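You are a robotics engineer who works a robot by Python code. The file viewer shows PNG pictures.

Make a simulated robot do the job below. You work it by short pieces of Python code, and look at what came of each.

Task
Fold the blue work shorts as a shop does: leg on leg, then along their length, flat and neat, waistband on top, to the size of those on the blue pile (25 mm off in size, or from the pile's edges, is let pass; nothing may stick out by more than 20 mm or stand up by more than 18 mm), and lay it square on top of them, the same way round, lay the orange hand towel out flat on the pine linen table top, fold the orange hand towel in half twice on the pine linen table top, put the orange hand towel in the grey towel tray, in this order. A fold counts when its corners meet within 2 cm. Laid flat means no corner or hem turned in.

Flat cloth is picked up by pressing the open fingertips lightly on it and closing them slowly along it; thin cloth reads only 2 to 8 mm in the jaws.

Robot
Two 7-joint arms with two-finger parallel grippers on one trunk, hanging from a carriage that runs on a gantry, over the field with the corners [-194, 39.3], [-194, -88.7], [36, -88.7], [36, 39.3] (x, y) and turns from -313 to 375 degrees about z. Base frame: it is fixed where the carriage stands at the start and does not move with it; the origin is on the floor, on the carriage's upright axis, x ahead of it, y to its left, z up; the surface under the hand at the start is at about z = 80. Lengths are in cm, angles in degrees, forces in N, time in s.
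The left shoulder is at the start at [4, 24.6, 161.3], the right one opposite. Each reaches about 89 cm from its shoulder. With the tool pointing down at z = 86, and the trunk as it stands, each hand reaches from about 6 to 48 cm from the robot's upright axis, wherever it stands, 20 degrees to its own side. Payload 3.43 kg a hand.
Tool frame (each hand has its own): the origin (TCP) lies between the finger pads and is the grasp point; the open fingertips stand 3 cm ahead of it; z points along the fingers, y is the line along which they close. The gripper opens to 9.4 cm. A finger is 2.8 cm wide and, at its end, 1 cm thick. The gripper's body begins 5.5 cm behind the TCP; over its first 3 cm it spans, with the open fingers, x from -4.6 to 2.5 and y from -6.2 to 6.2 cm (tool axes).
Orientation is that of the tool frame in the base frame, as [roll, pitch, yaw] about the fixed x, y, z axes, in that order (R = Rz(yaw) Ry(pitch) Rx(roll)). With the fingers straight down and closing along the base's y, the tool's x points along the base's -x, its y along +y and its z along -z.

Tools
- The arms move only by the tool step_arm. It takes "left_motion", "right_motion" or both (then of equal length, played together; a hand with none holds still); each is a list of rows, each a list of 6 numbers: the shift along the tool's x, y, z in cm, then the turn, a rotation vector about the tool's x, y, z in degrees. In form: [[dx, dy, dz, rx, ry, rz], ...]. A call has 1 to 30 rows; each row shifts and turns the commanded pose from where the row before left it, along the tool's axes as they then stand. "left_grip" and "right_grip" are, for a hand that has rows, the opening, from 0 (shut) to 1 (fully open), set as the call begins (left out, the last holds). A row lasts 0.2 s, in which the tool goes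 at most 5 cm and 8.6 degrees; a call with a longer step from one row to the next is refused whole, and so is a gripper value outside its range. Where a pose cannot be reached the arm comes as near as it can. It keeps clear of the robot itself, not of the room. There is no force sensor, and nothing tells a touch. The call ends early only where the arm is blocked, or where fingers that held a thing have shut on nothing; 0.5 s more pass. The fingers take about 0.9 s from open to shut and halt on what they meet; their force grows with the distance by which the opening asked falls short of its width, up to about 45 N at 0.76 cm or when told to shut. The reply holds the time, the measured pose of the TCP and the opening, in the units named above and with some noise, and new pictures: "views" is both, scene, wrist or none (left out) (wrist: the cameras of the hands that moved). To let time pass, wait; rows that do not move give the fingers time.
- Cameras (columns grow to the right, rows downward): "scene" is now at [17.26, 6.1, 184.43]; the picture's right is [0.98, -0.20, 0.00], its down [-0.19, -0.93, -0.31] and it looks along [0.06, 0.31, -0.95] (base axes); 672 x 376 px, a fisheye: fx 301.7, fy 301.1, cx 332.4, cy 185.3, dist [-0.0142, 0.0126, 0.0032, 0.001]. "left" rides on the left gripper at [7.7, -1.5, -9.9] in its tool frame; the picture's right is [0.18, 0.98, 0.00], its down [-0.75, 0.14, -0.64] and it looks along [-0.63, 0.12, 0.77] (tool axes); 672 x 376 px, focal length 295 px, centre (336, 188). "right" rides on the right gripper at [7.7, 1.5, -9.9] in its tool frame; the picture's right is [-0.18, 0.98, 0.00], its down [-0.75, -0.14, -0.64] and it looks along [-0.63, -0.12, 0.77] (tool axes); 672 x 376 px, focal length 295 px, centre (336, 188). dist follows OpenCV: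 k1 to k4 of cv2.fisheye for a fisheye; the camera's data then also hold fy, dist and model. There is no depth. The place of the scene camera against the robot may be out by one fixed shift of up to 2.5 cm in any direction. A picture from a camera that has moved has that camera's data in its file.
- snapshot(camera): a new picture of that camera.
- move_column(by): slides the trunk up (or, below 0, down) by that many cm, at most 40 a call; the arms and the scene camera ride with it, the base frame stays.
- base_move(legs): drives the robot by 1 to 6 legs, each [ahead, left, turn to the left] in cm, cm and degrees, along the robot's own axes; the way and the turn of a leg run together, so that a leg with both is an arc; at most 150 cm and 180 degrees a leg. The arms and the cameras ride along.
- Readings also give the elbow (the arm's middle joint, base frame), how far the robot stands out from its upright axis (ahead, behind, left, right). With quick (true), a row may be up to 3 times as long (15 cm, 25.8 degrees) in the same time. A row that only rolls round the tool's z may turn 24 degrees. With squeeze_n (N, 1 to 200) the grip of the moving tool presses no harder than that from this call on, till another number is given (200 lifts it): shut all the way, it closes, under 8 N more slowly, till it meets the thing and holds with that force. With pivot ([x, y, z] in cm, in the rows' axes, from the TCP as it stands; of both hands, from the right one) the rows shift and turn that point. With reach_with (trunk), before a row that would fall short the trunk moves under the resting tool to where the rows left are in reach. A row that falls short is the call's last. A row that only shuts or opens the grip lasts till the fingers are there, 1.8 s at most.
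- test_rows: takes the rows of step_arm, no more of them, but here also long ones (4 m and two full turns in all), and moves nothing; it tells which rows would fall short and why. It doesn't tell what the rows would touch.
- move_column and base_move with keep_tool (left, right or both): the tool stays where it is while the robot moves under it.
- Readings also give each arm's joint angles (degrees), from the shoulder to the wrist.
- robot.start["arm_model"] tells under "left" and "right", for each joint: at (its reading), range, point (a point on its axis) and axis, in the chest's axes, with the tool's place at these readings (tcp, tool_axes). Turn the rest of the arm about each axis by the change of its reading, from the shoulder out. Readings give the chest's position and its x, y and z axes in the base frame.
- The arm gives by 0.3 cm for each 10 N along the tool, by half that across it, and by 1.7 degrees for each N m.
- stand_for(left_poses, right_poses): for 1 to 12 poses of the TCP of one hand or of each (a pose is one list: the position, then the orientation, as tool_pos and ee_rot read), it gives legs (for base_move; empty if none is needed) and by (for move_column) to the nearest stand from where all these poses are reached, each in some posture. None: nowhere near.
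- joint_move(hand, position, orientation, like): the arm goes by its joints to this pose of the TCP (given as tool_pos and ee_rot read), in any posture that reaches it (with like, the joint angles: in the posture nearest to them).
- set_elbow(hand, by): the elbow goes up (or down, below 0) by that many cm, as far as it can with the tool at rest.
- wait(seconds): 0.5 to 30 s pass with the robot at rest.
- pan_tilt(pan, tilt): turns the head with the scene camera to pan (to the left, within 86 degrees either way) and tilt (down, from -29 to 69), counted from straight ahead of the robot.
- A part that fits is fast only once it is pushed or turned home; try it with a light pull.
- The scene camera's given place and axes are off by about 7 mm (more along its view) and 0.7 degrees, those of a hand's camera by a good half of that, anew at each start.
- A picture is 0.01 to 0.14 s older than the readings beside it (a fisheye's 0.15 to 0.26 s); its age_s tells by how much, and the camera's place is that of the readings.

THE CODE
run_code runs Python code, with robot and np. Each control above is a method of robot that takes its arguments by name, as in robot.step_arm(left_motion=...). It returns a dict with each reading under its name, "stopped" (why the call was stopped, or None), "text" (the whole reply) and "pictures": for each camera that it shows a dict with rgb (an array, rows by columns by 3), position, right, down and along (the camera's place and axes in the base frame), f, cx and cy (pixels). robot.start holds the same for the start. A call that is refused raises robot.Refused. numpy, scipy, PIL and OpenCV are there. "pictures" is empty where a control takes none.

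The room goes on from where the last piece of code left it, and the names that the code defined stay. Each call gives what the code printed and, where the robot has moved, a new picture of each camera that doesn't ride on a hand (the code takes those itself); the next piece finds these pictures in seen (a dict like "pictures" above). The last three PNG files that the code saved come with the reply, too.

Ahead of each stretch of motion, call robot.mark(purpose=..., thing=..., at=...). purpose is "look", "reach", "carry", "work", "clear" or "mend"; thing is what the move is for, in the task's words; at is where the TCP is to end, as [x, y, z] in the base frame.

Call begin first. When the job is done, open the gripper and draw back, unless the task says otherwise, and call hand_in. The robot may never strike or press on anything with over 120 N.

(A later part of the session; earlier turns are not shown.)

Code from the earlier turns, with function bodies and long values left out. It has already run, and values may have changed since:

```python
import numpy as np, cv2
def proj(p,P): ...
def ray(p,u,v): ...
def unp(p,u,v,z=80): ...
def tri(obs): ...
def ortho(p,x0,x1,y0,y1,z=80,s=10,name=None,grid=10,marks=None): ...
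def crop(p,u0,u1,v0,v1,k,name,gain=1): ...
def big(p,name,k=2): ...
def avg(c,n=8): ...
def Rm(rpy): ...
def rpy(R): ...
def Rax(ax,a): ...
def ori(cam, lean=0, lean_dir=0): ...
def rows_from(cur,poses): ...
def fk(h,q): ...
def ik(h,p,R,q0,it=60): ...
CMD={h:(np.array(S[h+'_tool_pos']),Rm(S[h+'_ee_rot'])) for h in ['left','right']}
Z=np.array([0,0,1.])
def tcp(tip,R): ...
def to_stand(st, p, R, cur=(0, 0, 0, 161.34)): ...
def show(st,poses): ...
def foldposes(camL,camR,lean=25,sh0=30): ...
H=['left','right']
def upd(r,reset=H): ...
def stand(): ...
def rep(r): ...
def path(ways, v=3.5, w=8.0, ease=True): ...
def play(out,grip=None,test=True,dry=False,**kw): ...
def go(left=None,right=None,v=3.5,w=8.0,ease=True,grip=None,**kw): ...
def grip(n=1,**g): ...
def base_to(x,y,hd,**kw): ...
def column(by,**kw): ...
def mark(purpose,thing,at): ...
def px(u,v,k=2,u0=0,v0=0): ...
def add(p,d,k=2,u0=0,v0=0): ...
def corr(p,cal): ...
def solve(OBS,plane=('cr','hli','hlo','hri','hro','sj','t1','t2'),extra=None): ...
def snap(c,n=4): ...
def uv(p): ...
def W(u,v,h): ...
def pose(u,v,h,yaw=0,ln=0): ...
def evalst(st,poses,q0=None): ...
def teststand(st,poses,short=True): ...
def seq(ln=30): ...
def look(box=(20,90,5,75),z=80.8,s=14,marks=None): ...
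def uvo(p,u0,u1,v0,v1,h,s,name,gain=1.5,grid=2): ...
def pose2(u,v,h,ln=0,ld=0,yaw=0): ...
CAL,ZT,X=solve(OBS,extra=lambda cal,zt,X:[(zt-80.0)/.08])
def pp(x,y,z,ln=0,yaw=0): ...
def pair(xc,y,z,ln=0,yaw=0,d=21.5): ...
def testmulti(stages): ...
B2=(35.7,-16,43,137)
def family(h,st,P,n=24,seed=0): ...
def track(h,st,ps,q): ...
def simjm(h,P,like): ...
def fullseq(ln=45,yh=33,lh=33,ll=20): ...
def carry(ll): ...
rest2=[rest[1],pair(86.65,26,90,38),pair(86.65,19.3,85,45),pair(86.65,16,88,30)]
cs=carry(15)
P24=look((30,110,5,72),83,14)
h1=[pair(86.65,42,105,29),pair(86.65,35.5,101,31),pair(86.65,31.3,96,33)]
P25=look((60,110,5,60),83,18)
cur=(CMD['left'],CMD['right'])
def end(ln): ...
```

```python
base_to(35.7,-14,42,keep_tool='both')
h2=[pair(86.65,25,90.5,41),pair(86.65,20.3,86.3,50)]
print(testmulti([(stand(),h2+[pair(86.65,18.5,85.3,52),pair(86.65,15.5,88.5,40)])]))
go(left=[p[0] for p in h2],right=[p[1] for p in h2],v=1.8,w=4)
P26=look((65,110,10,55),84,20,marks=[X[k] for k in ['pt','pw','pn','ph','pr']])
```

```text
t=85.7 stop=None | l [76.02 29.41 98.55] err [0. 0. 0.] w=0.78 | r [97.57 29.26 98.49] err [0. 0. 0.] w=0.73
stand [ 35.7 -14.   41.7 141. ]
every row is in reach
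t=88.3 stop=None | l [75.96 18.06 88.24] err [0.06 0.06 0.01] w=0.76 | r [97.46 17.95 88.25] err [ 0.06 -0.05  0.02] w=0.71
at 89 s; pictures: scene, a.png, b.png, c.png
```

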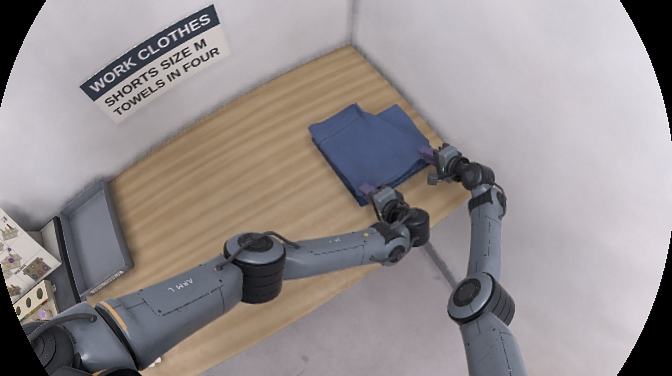

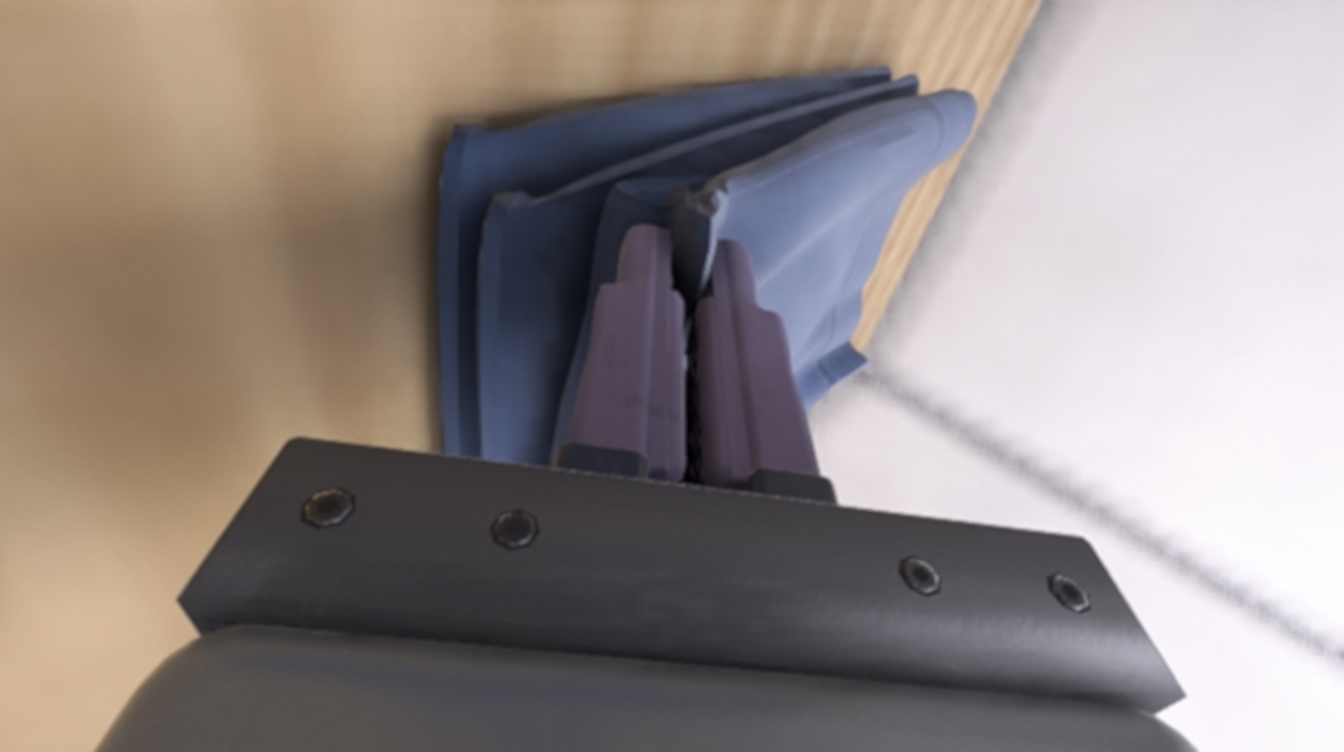

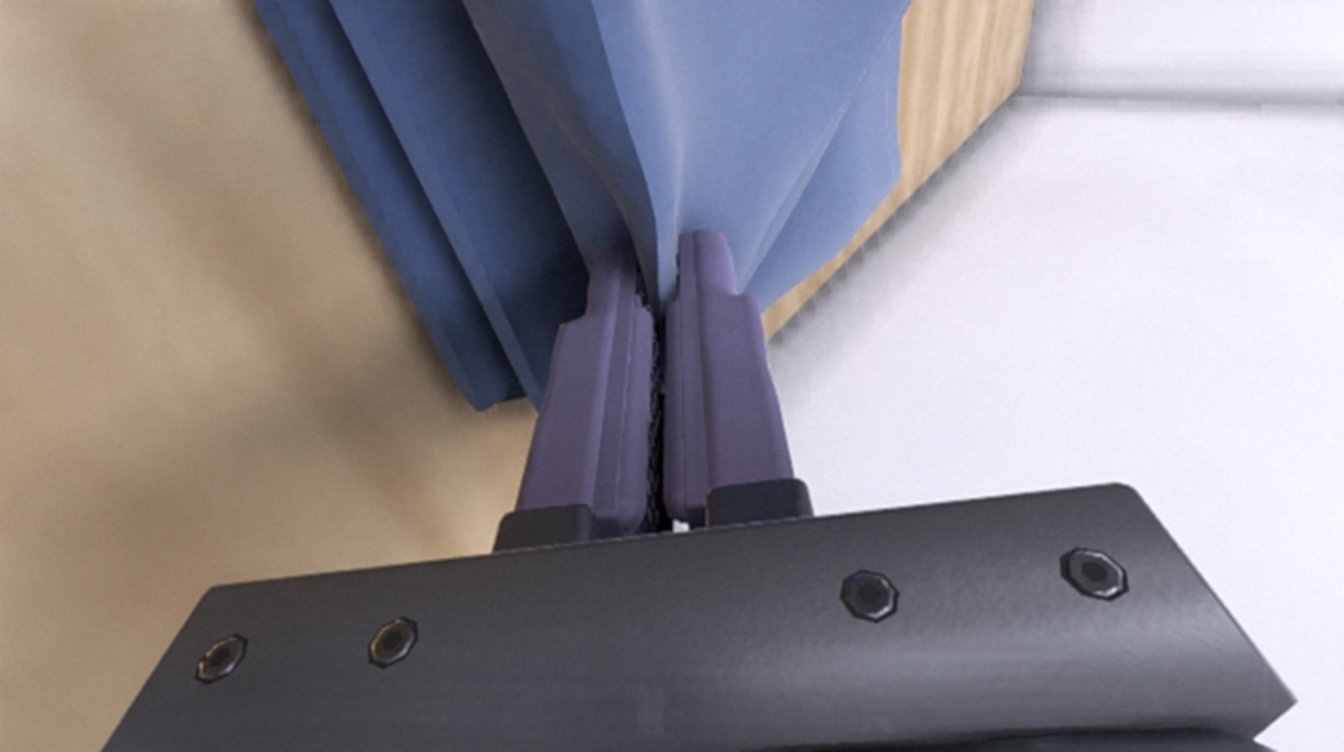

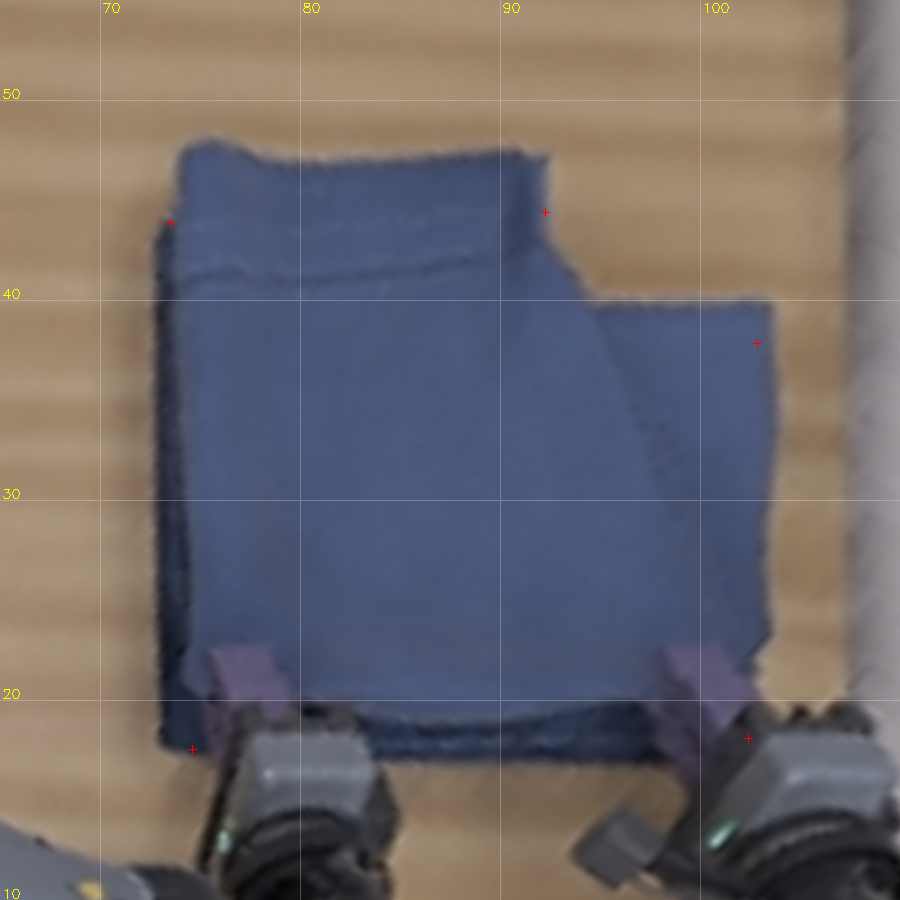

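```python
e=pair(86.65,18.4,85.5,52)
go(left=[e[0]],right=[e[1]],v=0.9,w=3)
P27=look((65,110,10,55),84,20,marks=[X[k] for k in ['pt','pw','pn','ph','pr']])
```

```text
t=90.3 stop=None | l [75.93 16.06 87.31] err [ 0.03  0.02 -0.04] w=0.73 | r [97.46 16.06 87.41] err [0.06 0.02 0.06] w=0.71
at 90 s; pictures: scene, a.png, b.png, c.png
```

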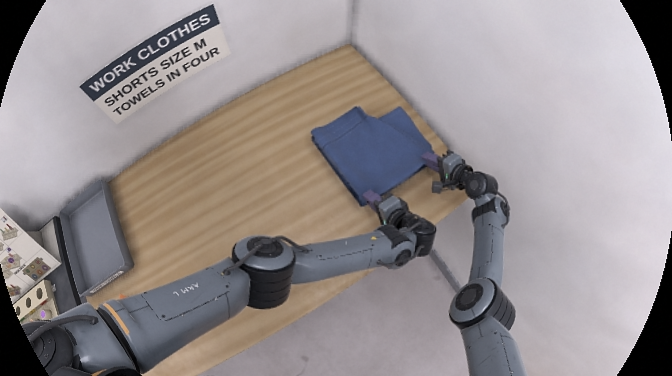

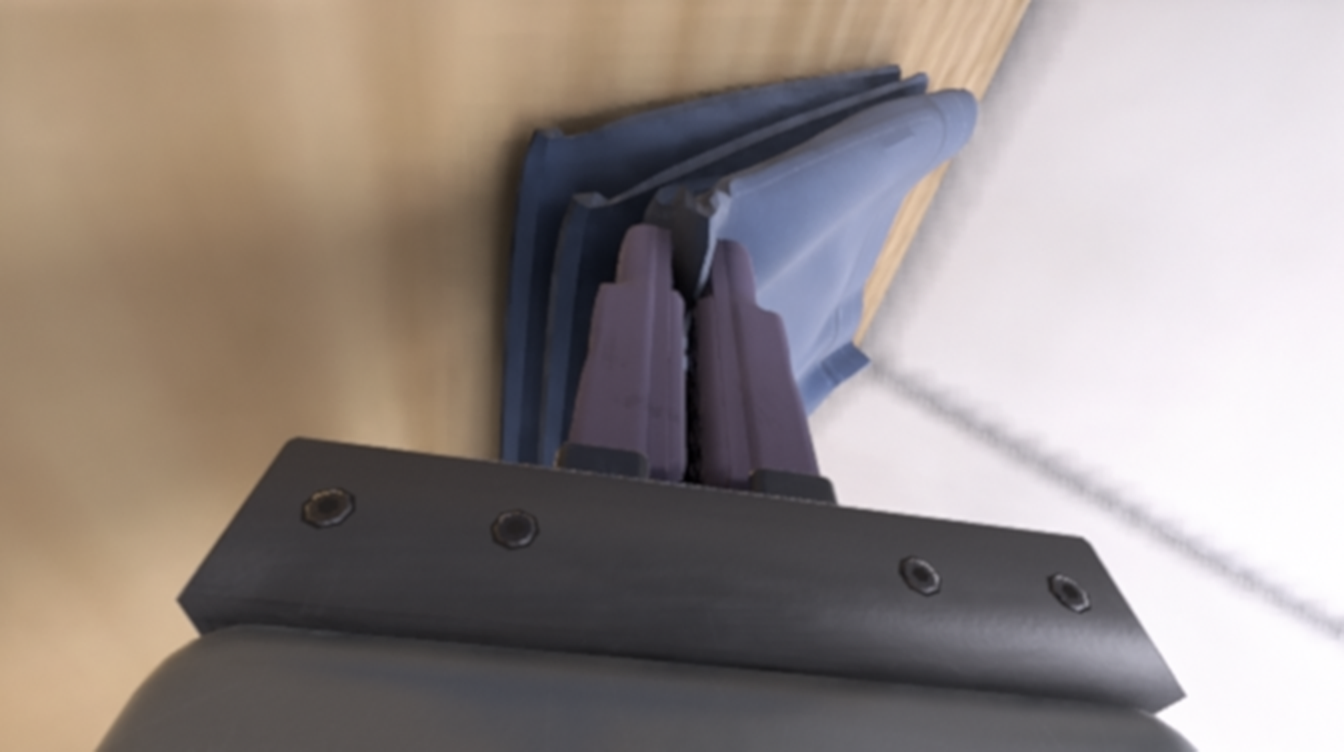

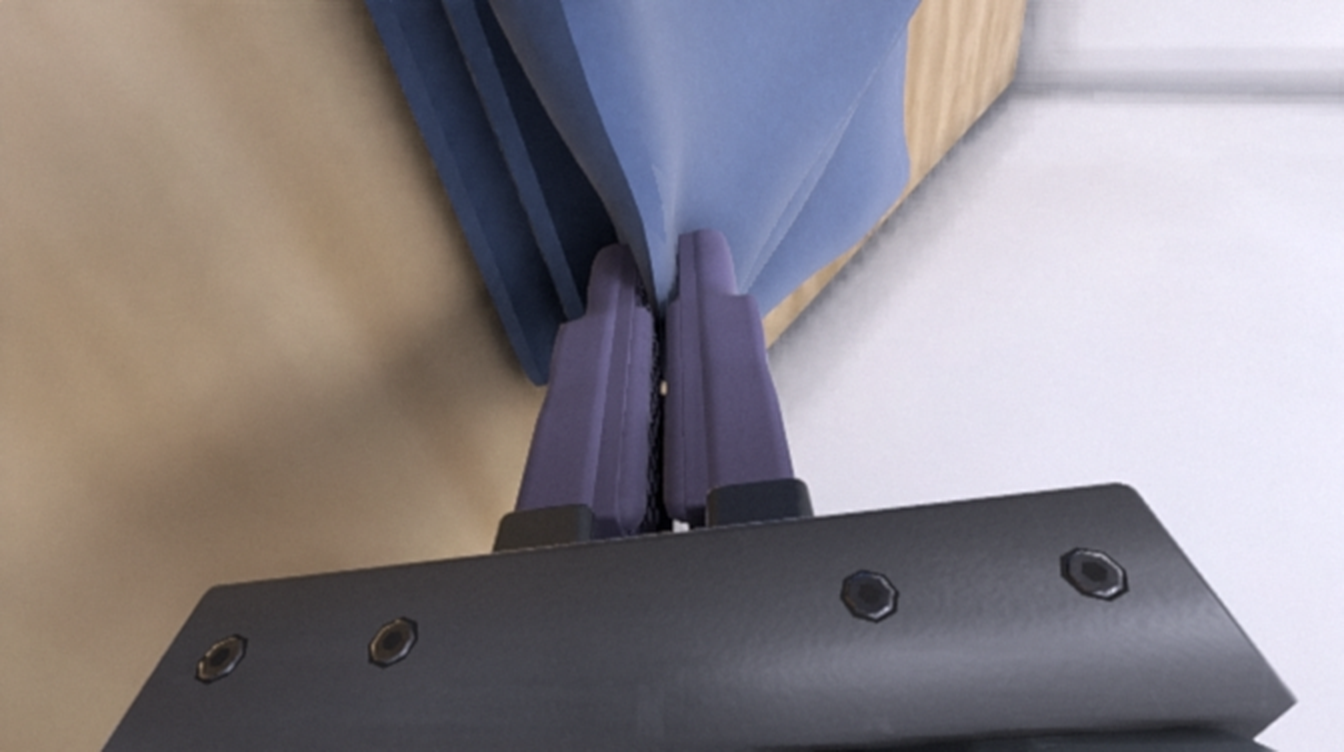

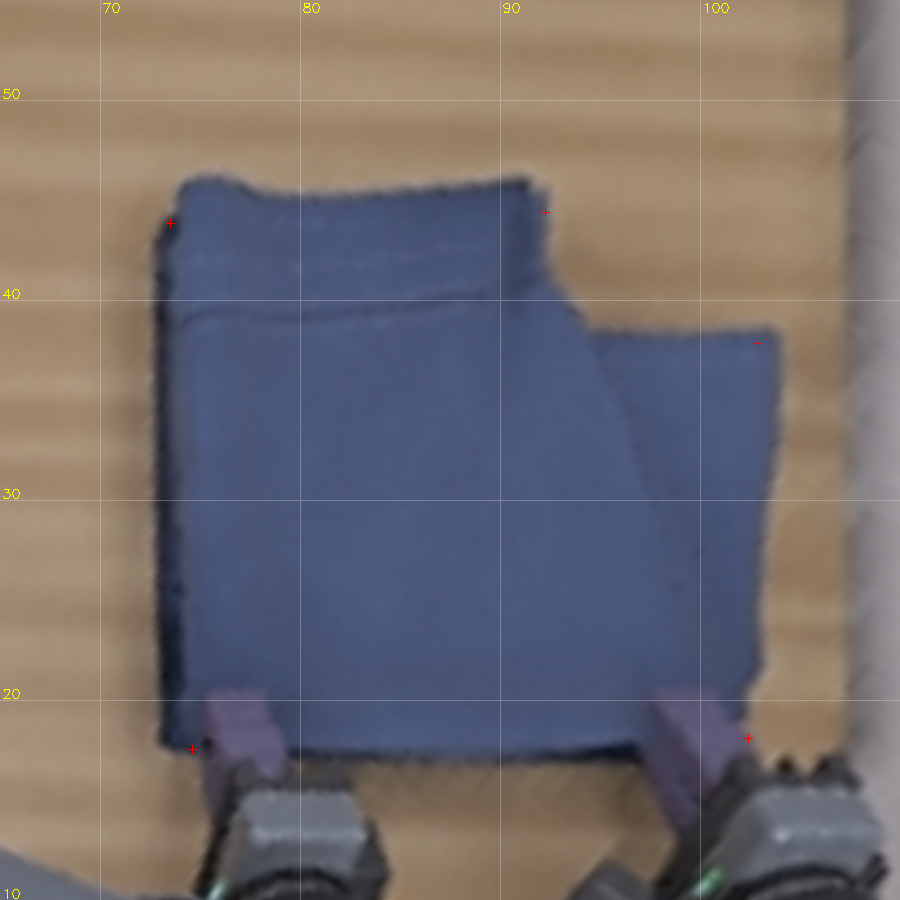

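```python
e1=pair(86.65,18.4,85.9,52); e2=pair(86.65,15.0,87.0,46); e3=pair(86.65,14.5,91,30)
mark('clear','blue work shorts',e3[0][0])
play({'left':[e1[0]]*2,'right':[e1[1]]*2},grip={'left':3.0,'right':3.0},test=False)
go(left=[e2[0],e3[0]],right=[e2[1],e3[1]],v=1.8,w=6)
P28=look((65,110,10,55),84,20,marks=[X[k] for k in ['pt','pw','pn','ph','pr']])
```

```text
t=91.3 stop=None | l [75.94 16.04 87.75] err [0.04 0.   0.  ] w=3.04 | r [97.42 15.99 87.77] err [ 0.02 -0.05  0.02] w=3.02
t=93.0 stop=None | l [75.92 12.95 93.58] err [ 0.02 -0.05 -0.02] w=3.04 | r [97.38 12.93 93.61] err [-0.02 -0.07  0.01] w=3.02
at 93 s; pictures: scene, a.png, b.png, c.png
```

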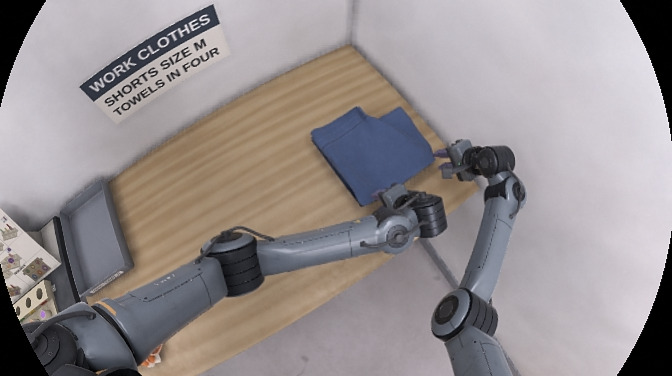

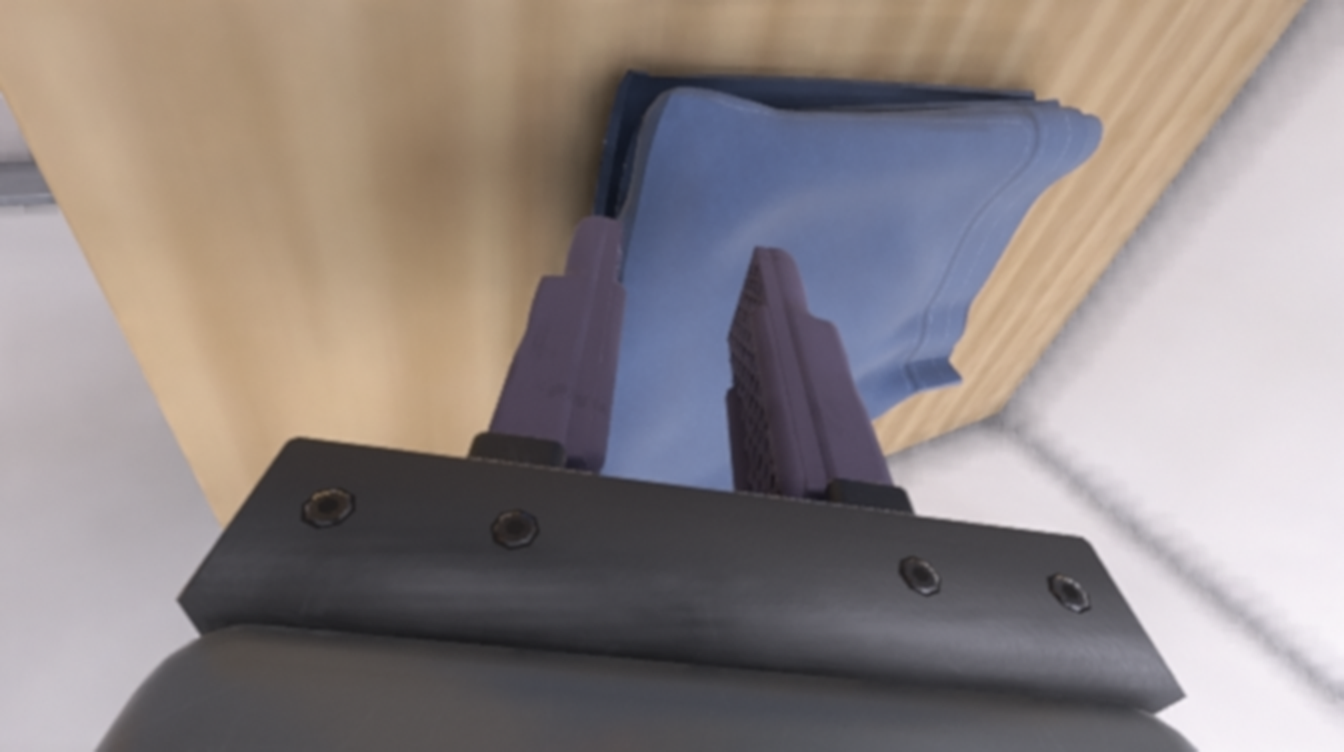

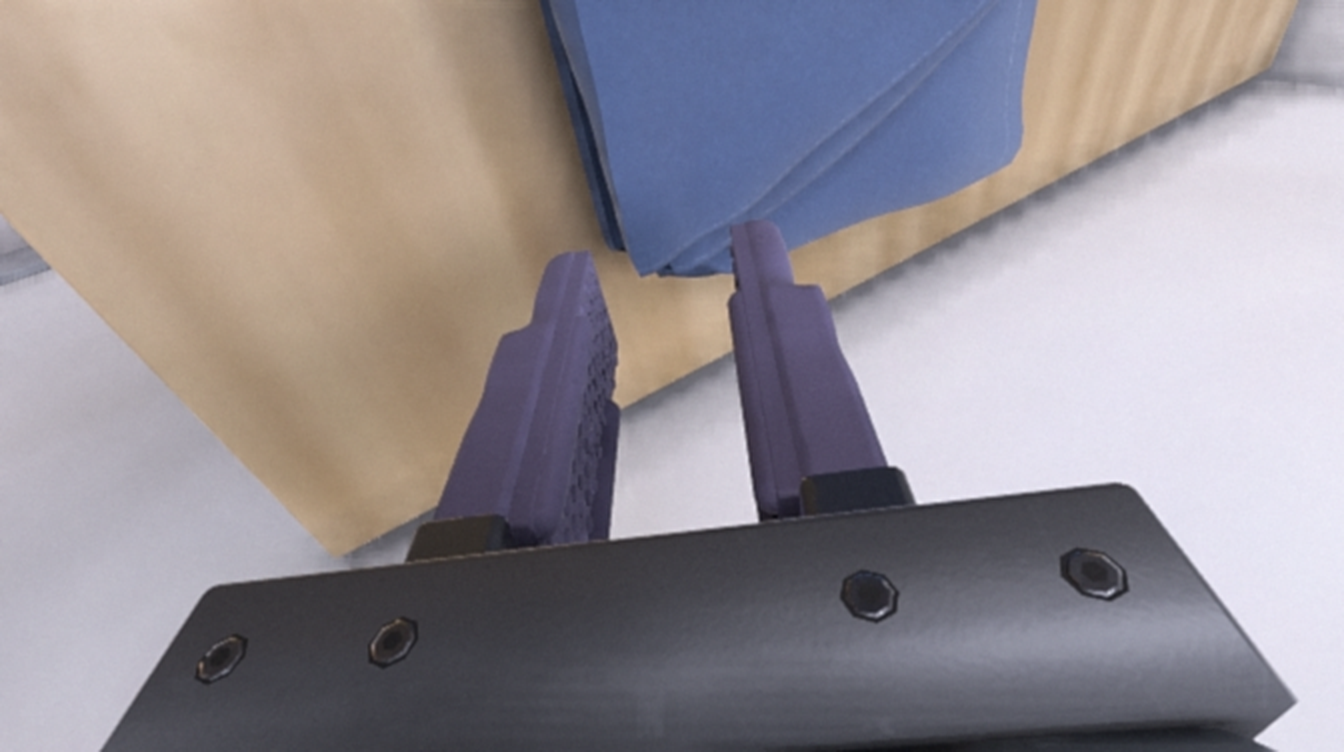

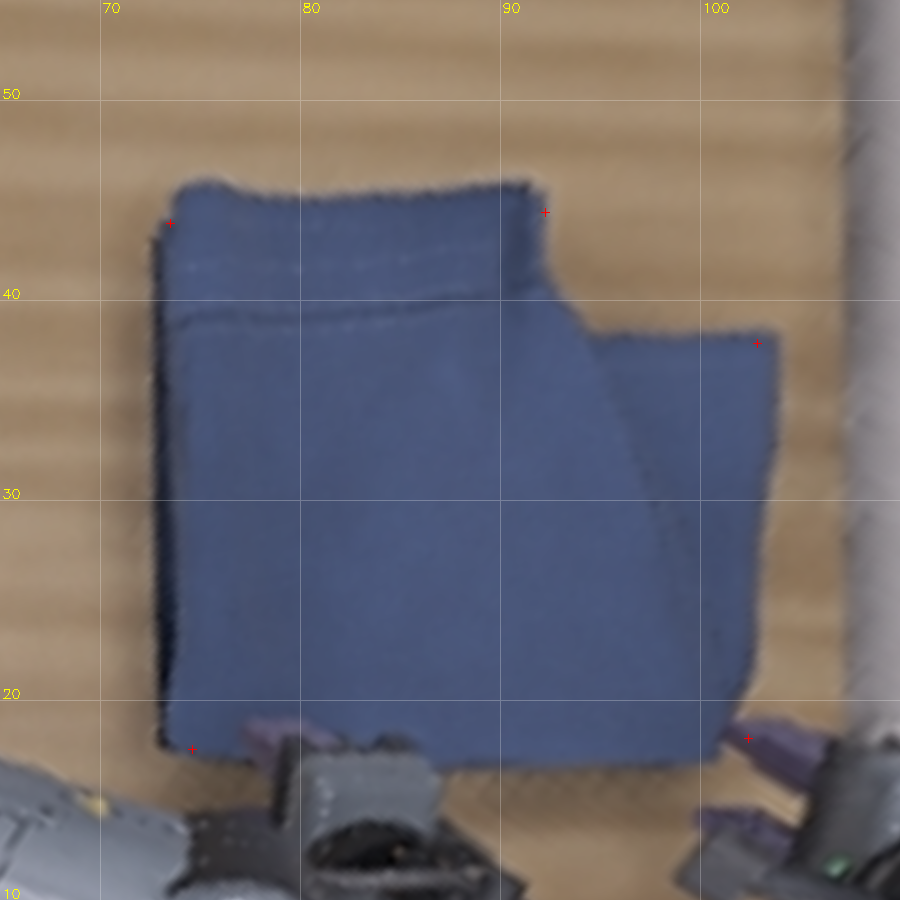

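```python
Pl=snap('left',16);Pr=snap('right',16);Ps=snap('scene',16)
crop(Pl,400,570,30,230,5,'a.png',1.5)
crop(P27['left'],350,520,25,225,5,'b.png',1.5)
crop(Ps,300,445,95,215,8,'c.png',1.7)
print(Pl['position'],P27['left']['position'],Ps['position'],Pr['position'])
```

```text
[ 68.31006638   6.71433213 101.39417847] [68.37036245  7.36647409 92.21330604] [ 52.85221006   2.11866454 163.75903657] [ 90.05516879   9.3164163  102.41077741]
at 93 s; pictures: a.png, b.png, c.png
```

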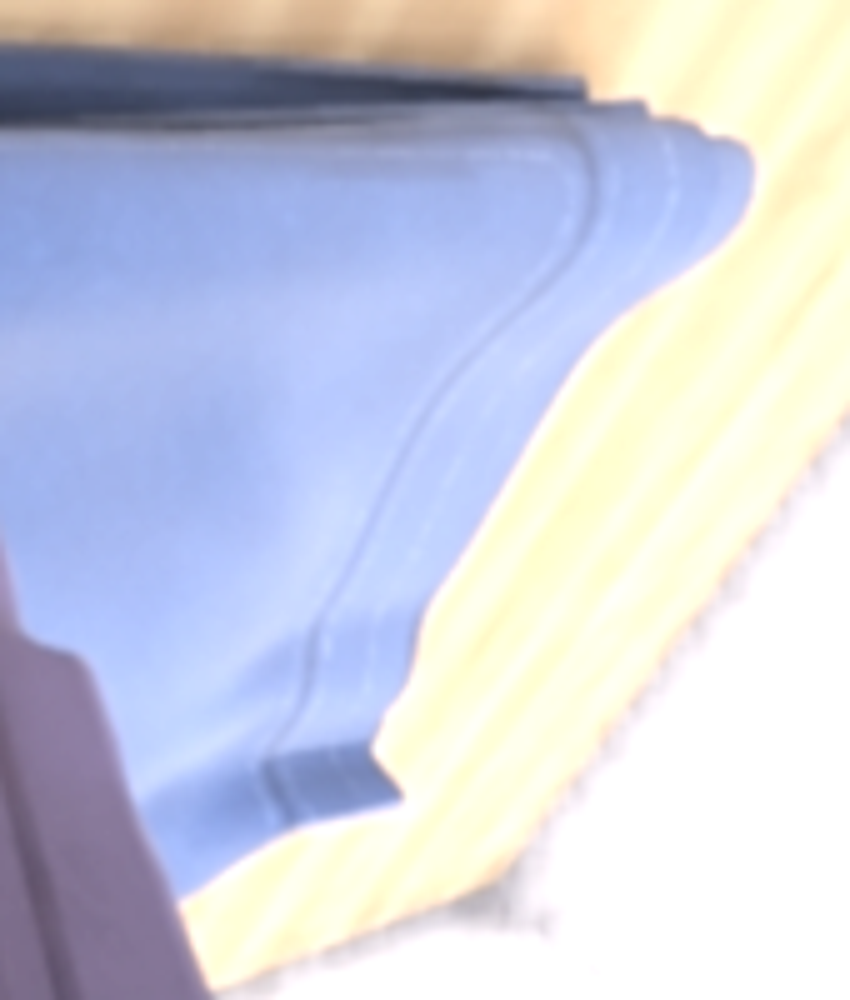

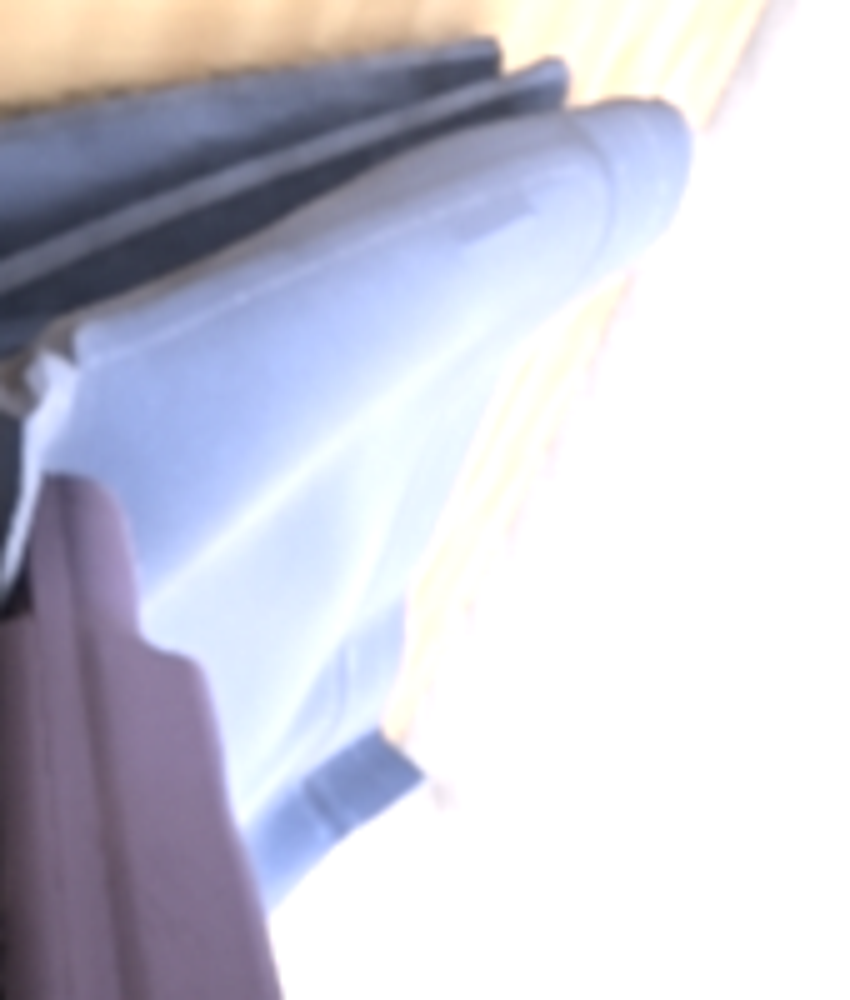

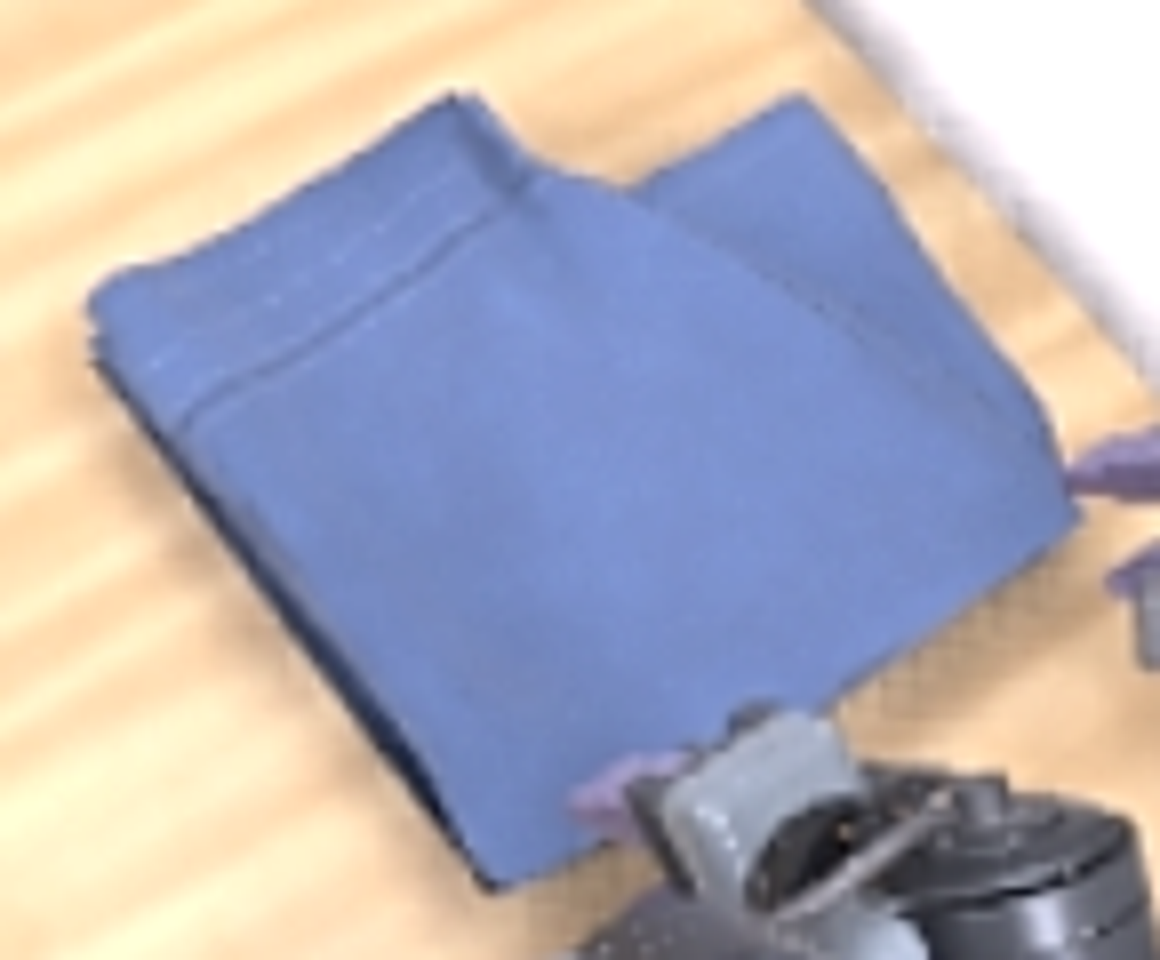

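```python
def curve3d(pA,ptsA,pB,ptsB,zs=np.arange(80,90,.02)):
    from scipy.spatial import cKDTree
    B=np.array(ptsB,float); t=np.r_[0,np.cumsum(np.linalg.norm(np.diff(B,axis=0),axis=1))]; tt=np.linspace(0,t[-1],800)
    T=cKDTree(np.c_[np.interp(tt,t,B[:,0]),np.interp(tt,t,B[:,1])]); out=[]
    for a in ptsA:
        Pw=np.array([unp(pA,*a,z) for z in zs]); d,_=T.query(proj(pB,Pw)); i=np.nanargmin(d); out.append(np.r_[Pw[i],d[i]])
    return np.round(out,2)
A=[px(u,v,5,400,30) for u,v in [(578,120),(596,165),(592,220),(560,275),(500,328),(445,385),(405,455),(360,545),(318,625),(305,700),(270,760),(290,825)]]
B=[px(u,v,8,300,95) for u,v in [(178,440),(190,415),(215,396),(260,372),(310,342),(370,302),(430,260),(475,225),(505,205),(528,180)]]
print(curve3d(Pl,A,Ps,B))
for a,b,c in [((403,798),(424,776),(455,95)),((290,825),(340,833),(528,178)),((372,745),(382,730),None),((752,175),(690,140),None),((583,80),(497,45),None),((645,103),(565,62),None)]:
    o=[(Pl,*px(*a,5,400,30)),(P27['left'],*px(*b,5,350,25))]
    print(np.round(tri(o)[0],2),tri(o)[1], np.round(tri(o+[(Ps,*px(*c,8,300,95))])[0],2) if c else '')
```

```text
[[7.343e+01 3.834e+01 8.410e+01 3.500e-01]
 [7.403e+01 3.848e+01 8.482e+01 2.000e-02]
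 [7.493e+01 3.853e+01 8.530e+01 2.000e-02]
 [7.607e+01 3.859e+01 8.526e+01 3.000e-02]
 [7.755e+01 3.887e+01 8.454e+01 4.000e-02]
 [7.922e+01 3.921e+01 8.388e+01 4.000e-02]
 [8.106e+01 3.937e+01 8.376e+01 3.000e-02]
 [8.354e+01 3.957e+01 8.376e+01 4.000e-02]
 [8.604e+01 3.987e+01 8.366e+01 1.000e-02]
 [8.793e+01 3.985e+01 8.438e+01 3.000e-02]
 [9.028e+01 4.028e+01 8.414e+01 3.000e-02]
 [9.099e+01 3.961e+01 8.590e+01 1.410e+00]]
[90.2  42.88 86.71] [array([ 0. , -0.1]), array([-0.,  0.])] [90.71 44.15 86.37]
[90.76 39.34 86.04] [array([ 0.2, -0.2]), array([-0.2,  0.2])] [90.85 39.7  85.93]
[89.6  42.96 85.15] [array([-0.1,  0.1]), array([ 0.1, -0.1])] 
[74.01 43.08 85.55] [array([-0.6,  0.8]), array([ 0.4, -0.8])] 
[73.61 43.66 80.82] [array([-0.4,  0.7]), array([ 0.3, -0.7])] 
[73.58 43.89 82.29] [array([-0.2,  0.3]), array([ 0.1, -0.3])]
at 93 s; pictures: none, as the robot has not moved
```

```python
def P_(x,y,z,cam=180,ln=0,ld=0):
    R=ori(cam,ln,ld); return (tcp([x,y,z],R),R)
def ride(P,st,s0=None):
    s0=s0 or stand(); A=Rax(Z,st[2]-s0[2]); return (A@(P[0]-[s0[0],s0[1],s0[3]])+[st[0],st[1],st[3]],A@P[1])
for st in [(35.7,7,42,141),(35.7,10,38,141),(35.7,12,35,141)]:
    print(st,[np.round(ride(CMD[h],st)[0],1) for h in H])
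    sq=[(P_(75.6,39.5,89,180,12,180),P_(87.5,41.8,88.5,180,8,230)),(P_(75.6,39.5,83.7,180,12,180),P_(91,41.8,83.8,180,8,230)),(P_(75.6,36,89,180,12,180),P_(91,41,90,180,8,230))]
    print(teststand(st,sq))
```

```text
(35.7, 7, 42, 141) [array([75.8, 34.3, 93.7]), array([97.3, 34.4, 93.7])]
every row is in reach
(35.7, 10, 38, 141) [array([77.6, 34.4, 93.7]), array([99. , 33. , 93.7])]
every row is in reach
(35.7, 12, 35, 141) [array([78.8, 34.2, 93.7]), array([100.1,  31.7,  93.7])]
every row is in reach
at 93 s; pictures: scene
```

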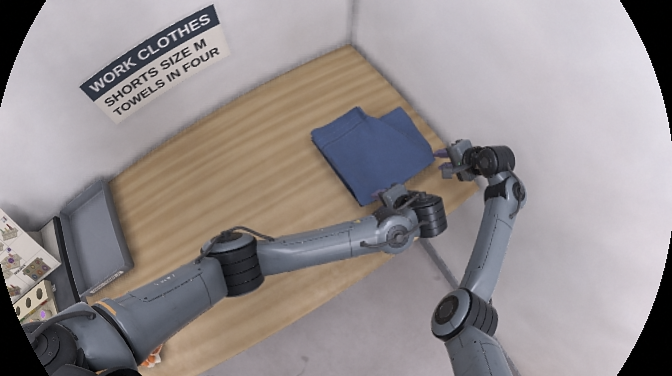

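```python
mark('reach','blue work shorts',[75.6,39.5,86.7])
base_to(35.7,8,41)
P29={c:snap(c,8) for c in H+['scene']}
go(left=[P_(75.0,39.5,88.5,180,12,180)],right=[P_(88.6,41.8,88.0,180,6,230)],grip={'left':6.0,'right':1.4},v=2.5,w=7)
P30=look((65,110,10,55),84,20,marks=[X[k] for k in ['pt','pw','pn','ph','pr']])
```

```text
t=94.9 stop=None | l [76.13 34.6  93.65] err [0. 0. 0.] w=3.04 | r [97.62 34.48 93.65] err [0. 0. 0.] w=3.02
stand [ 35.7   7.8  41.3 140.9]
t=96.9 stop=None | l [74.43 39.49 91.42] err [ 0.05 -0.01 -0.01] w=6.05 | r [88.42 41.5  91.01] err [ 0.02 -0.06  0.03] w=1.43
at 97 s; pictures: scene, a.png, b.png, c.png
```

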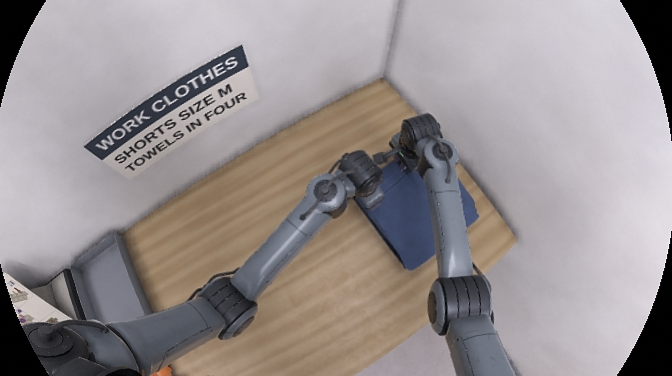

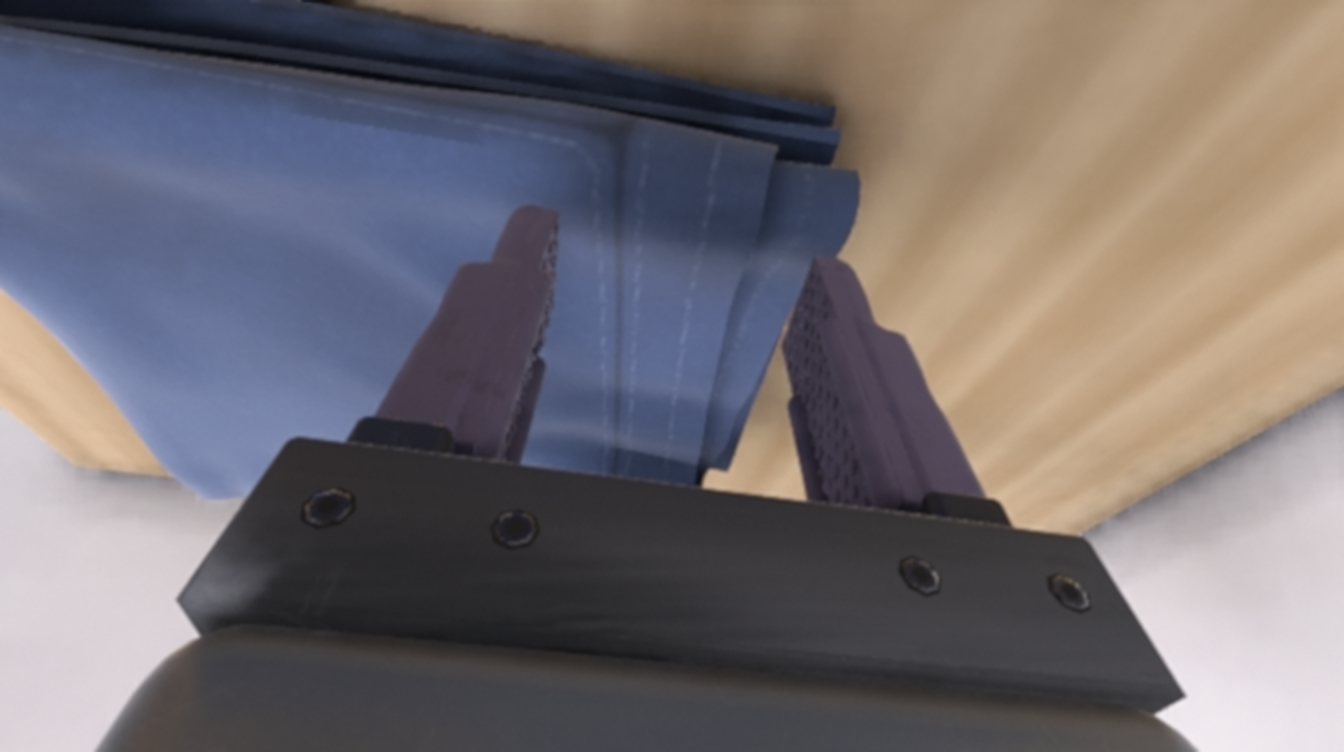

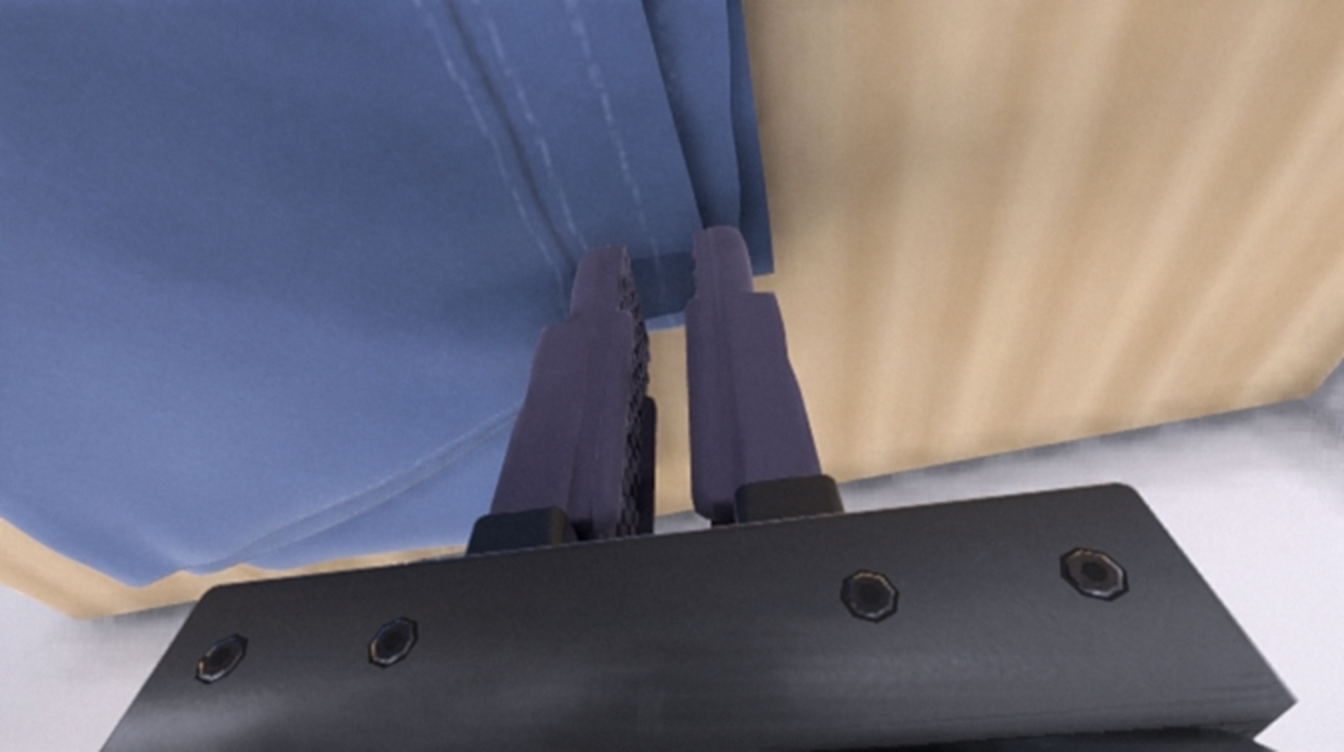

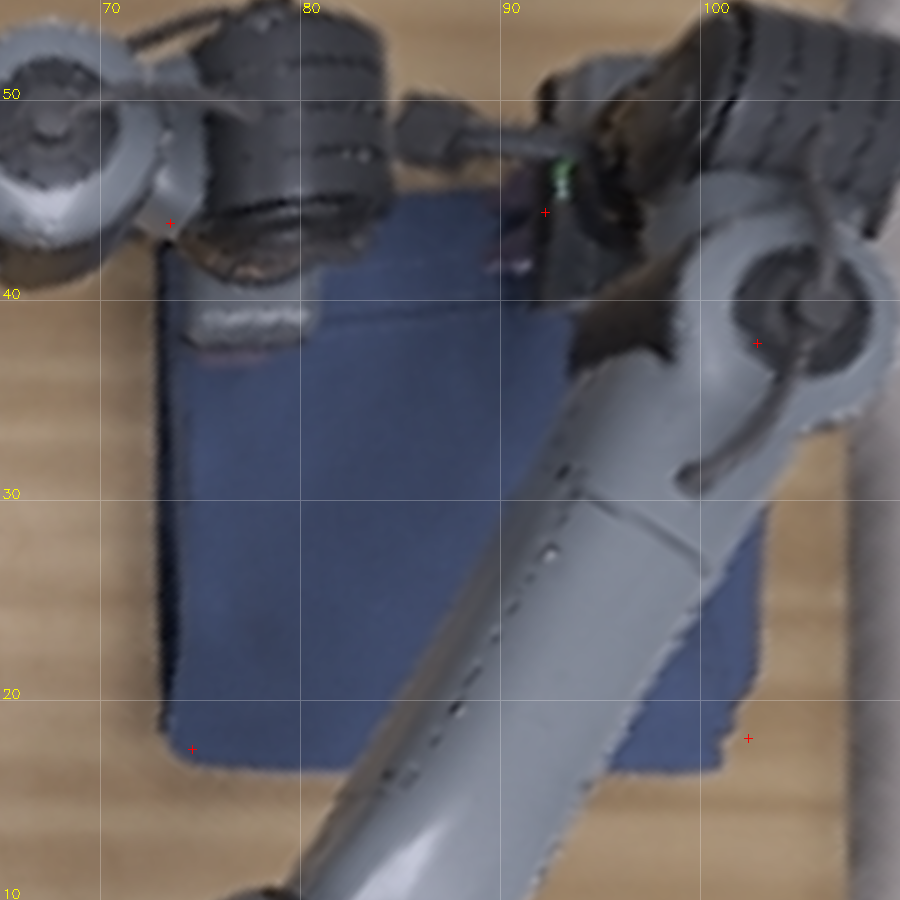

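```python
mark('work','blue work shorts',[75.0,39.5,86.6])
go(left=[P_(75.0,39.5,86.3,180,11,180),P_(75.0,39.5,84.8,180,6,180),P_(75.0,39.5,83.6,180,2,180)],right=[P_(88.9,41.5,85.5,180,5,230),P_(90.1,41.5,84.4,180,4,230),P_(90.8,41.5,83.55,180,3,230)],v=1.0,w=4)
P31=look((65,110,10,55),84,20)
```

```text
t=98.7 stop=None | l [75.02 39.54 86.82] err [0.12 0.04 0.22] w=6.05 | r [90.64 41.56 86.86] err [-0.06  0.18  0.31] w=1.43
at 99 s; pictures: scene, a.png, b.png, c.png
```

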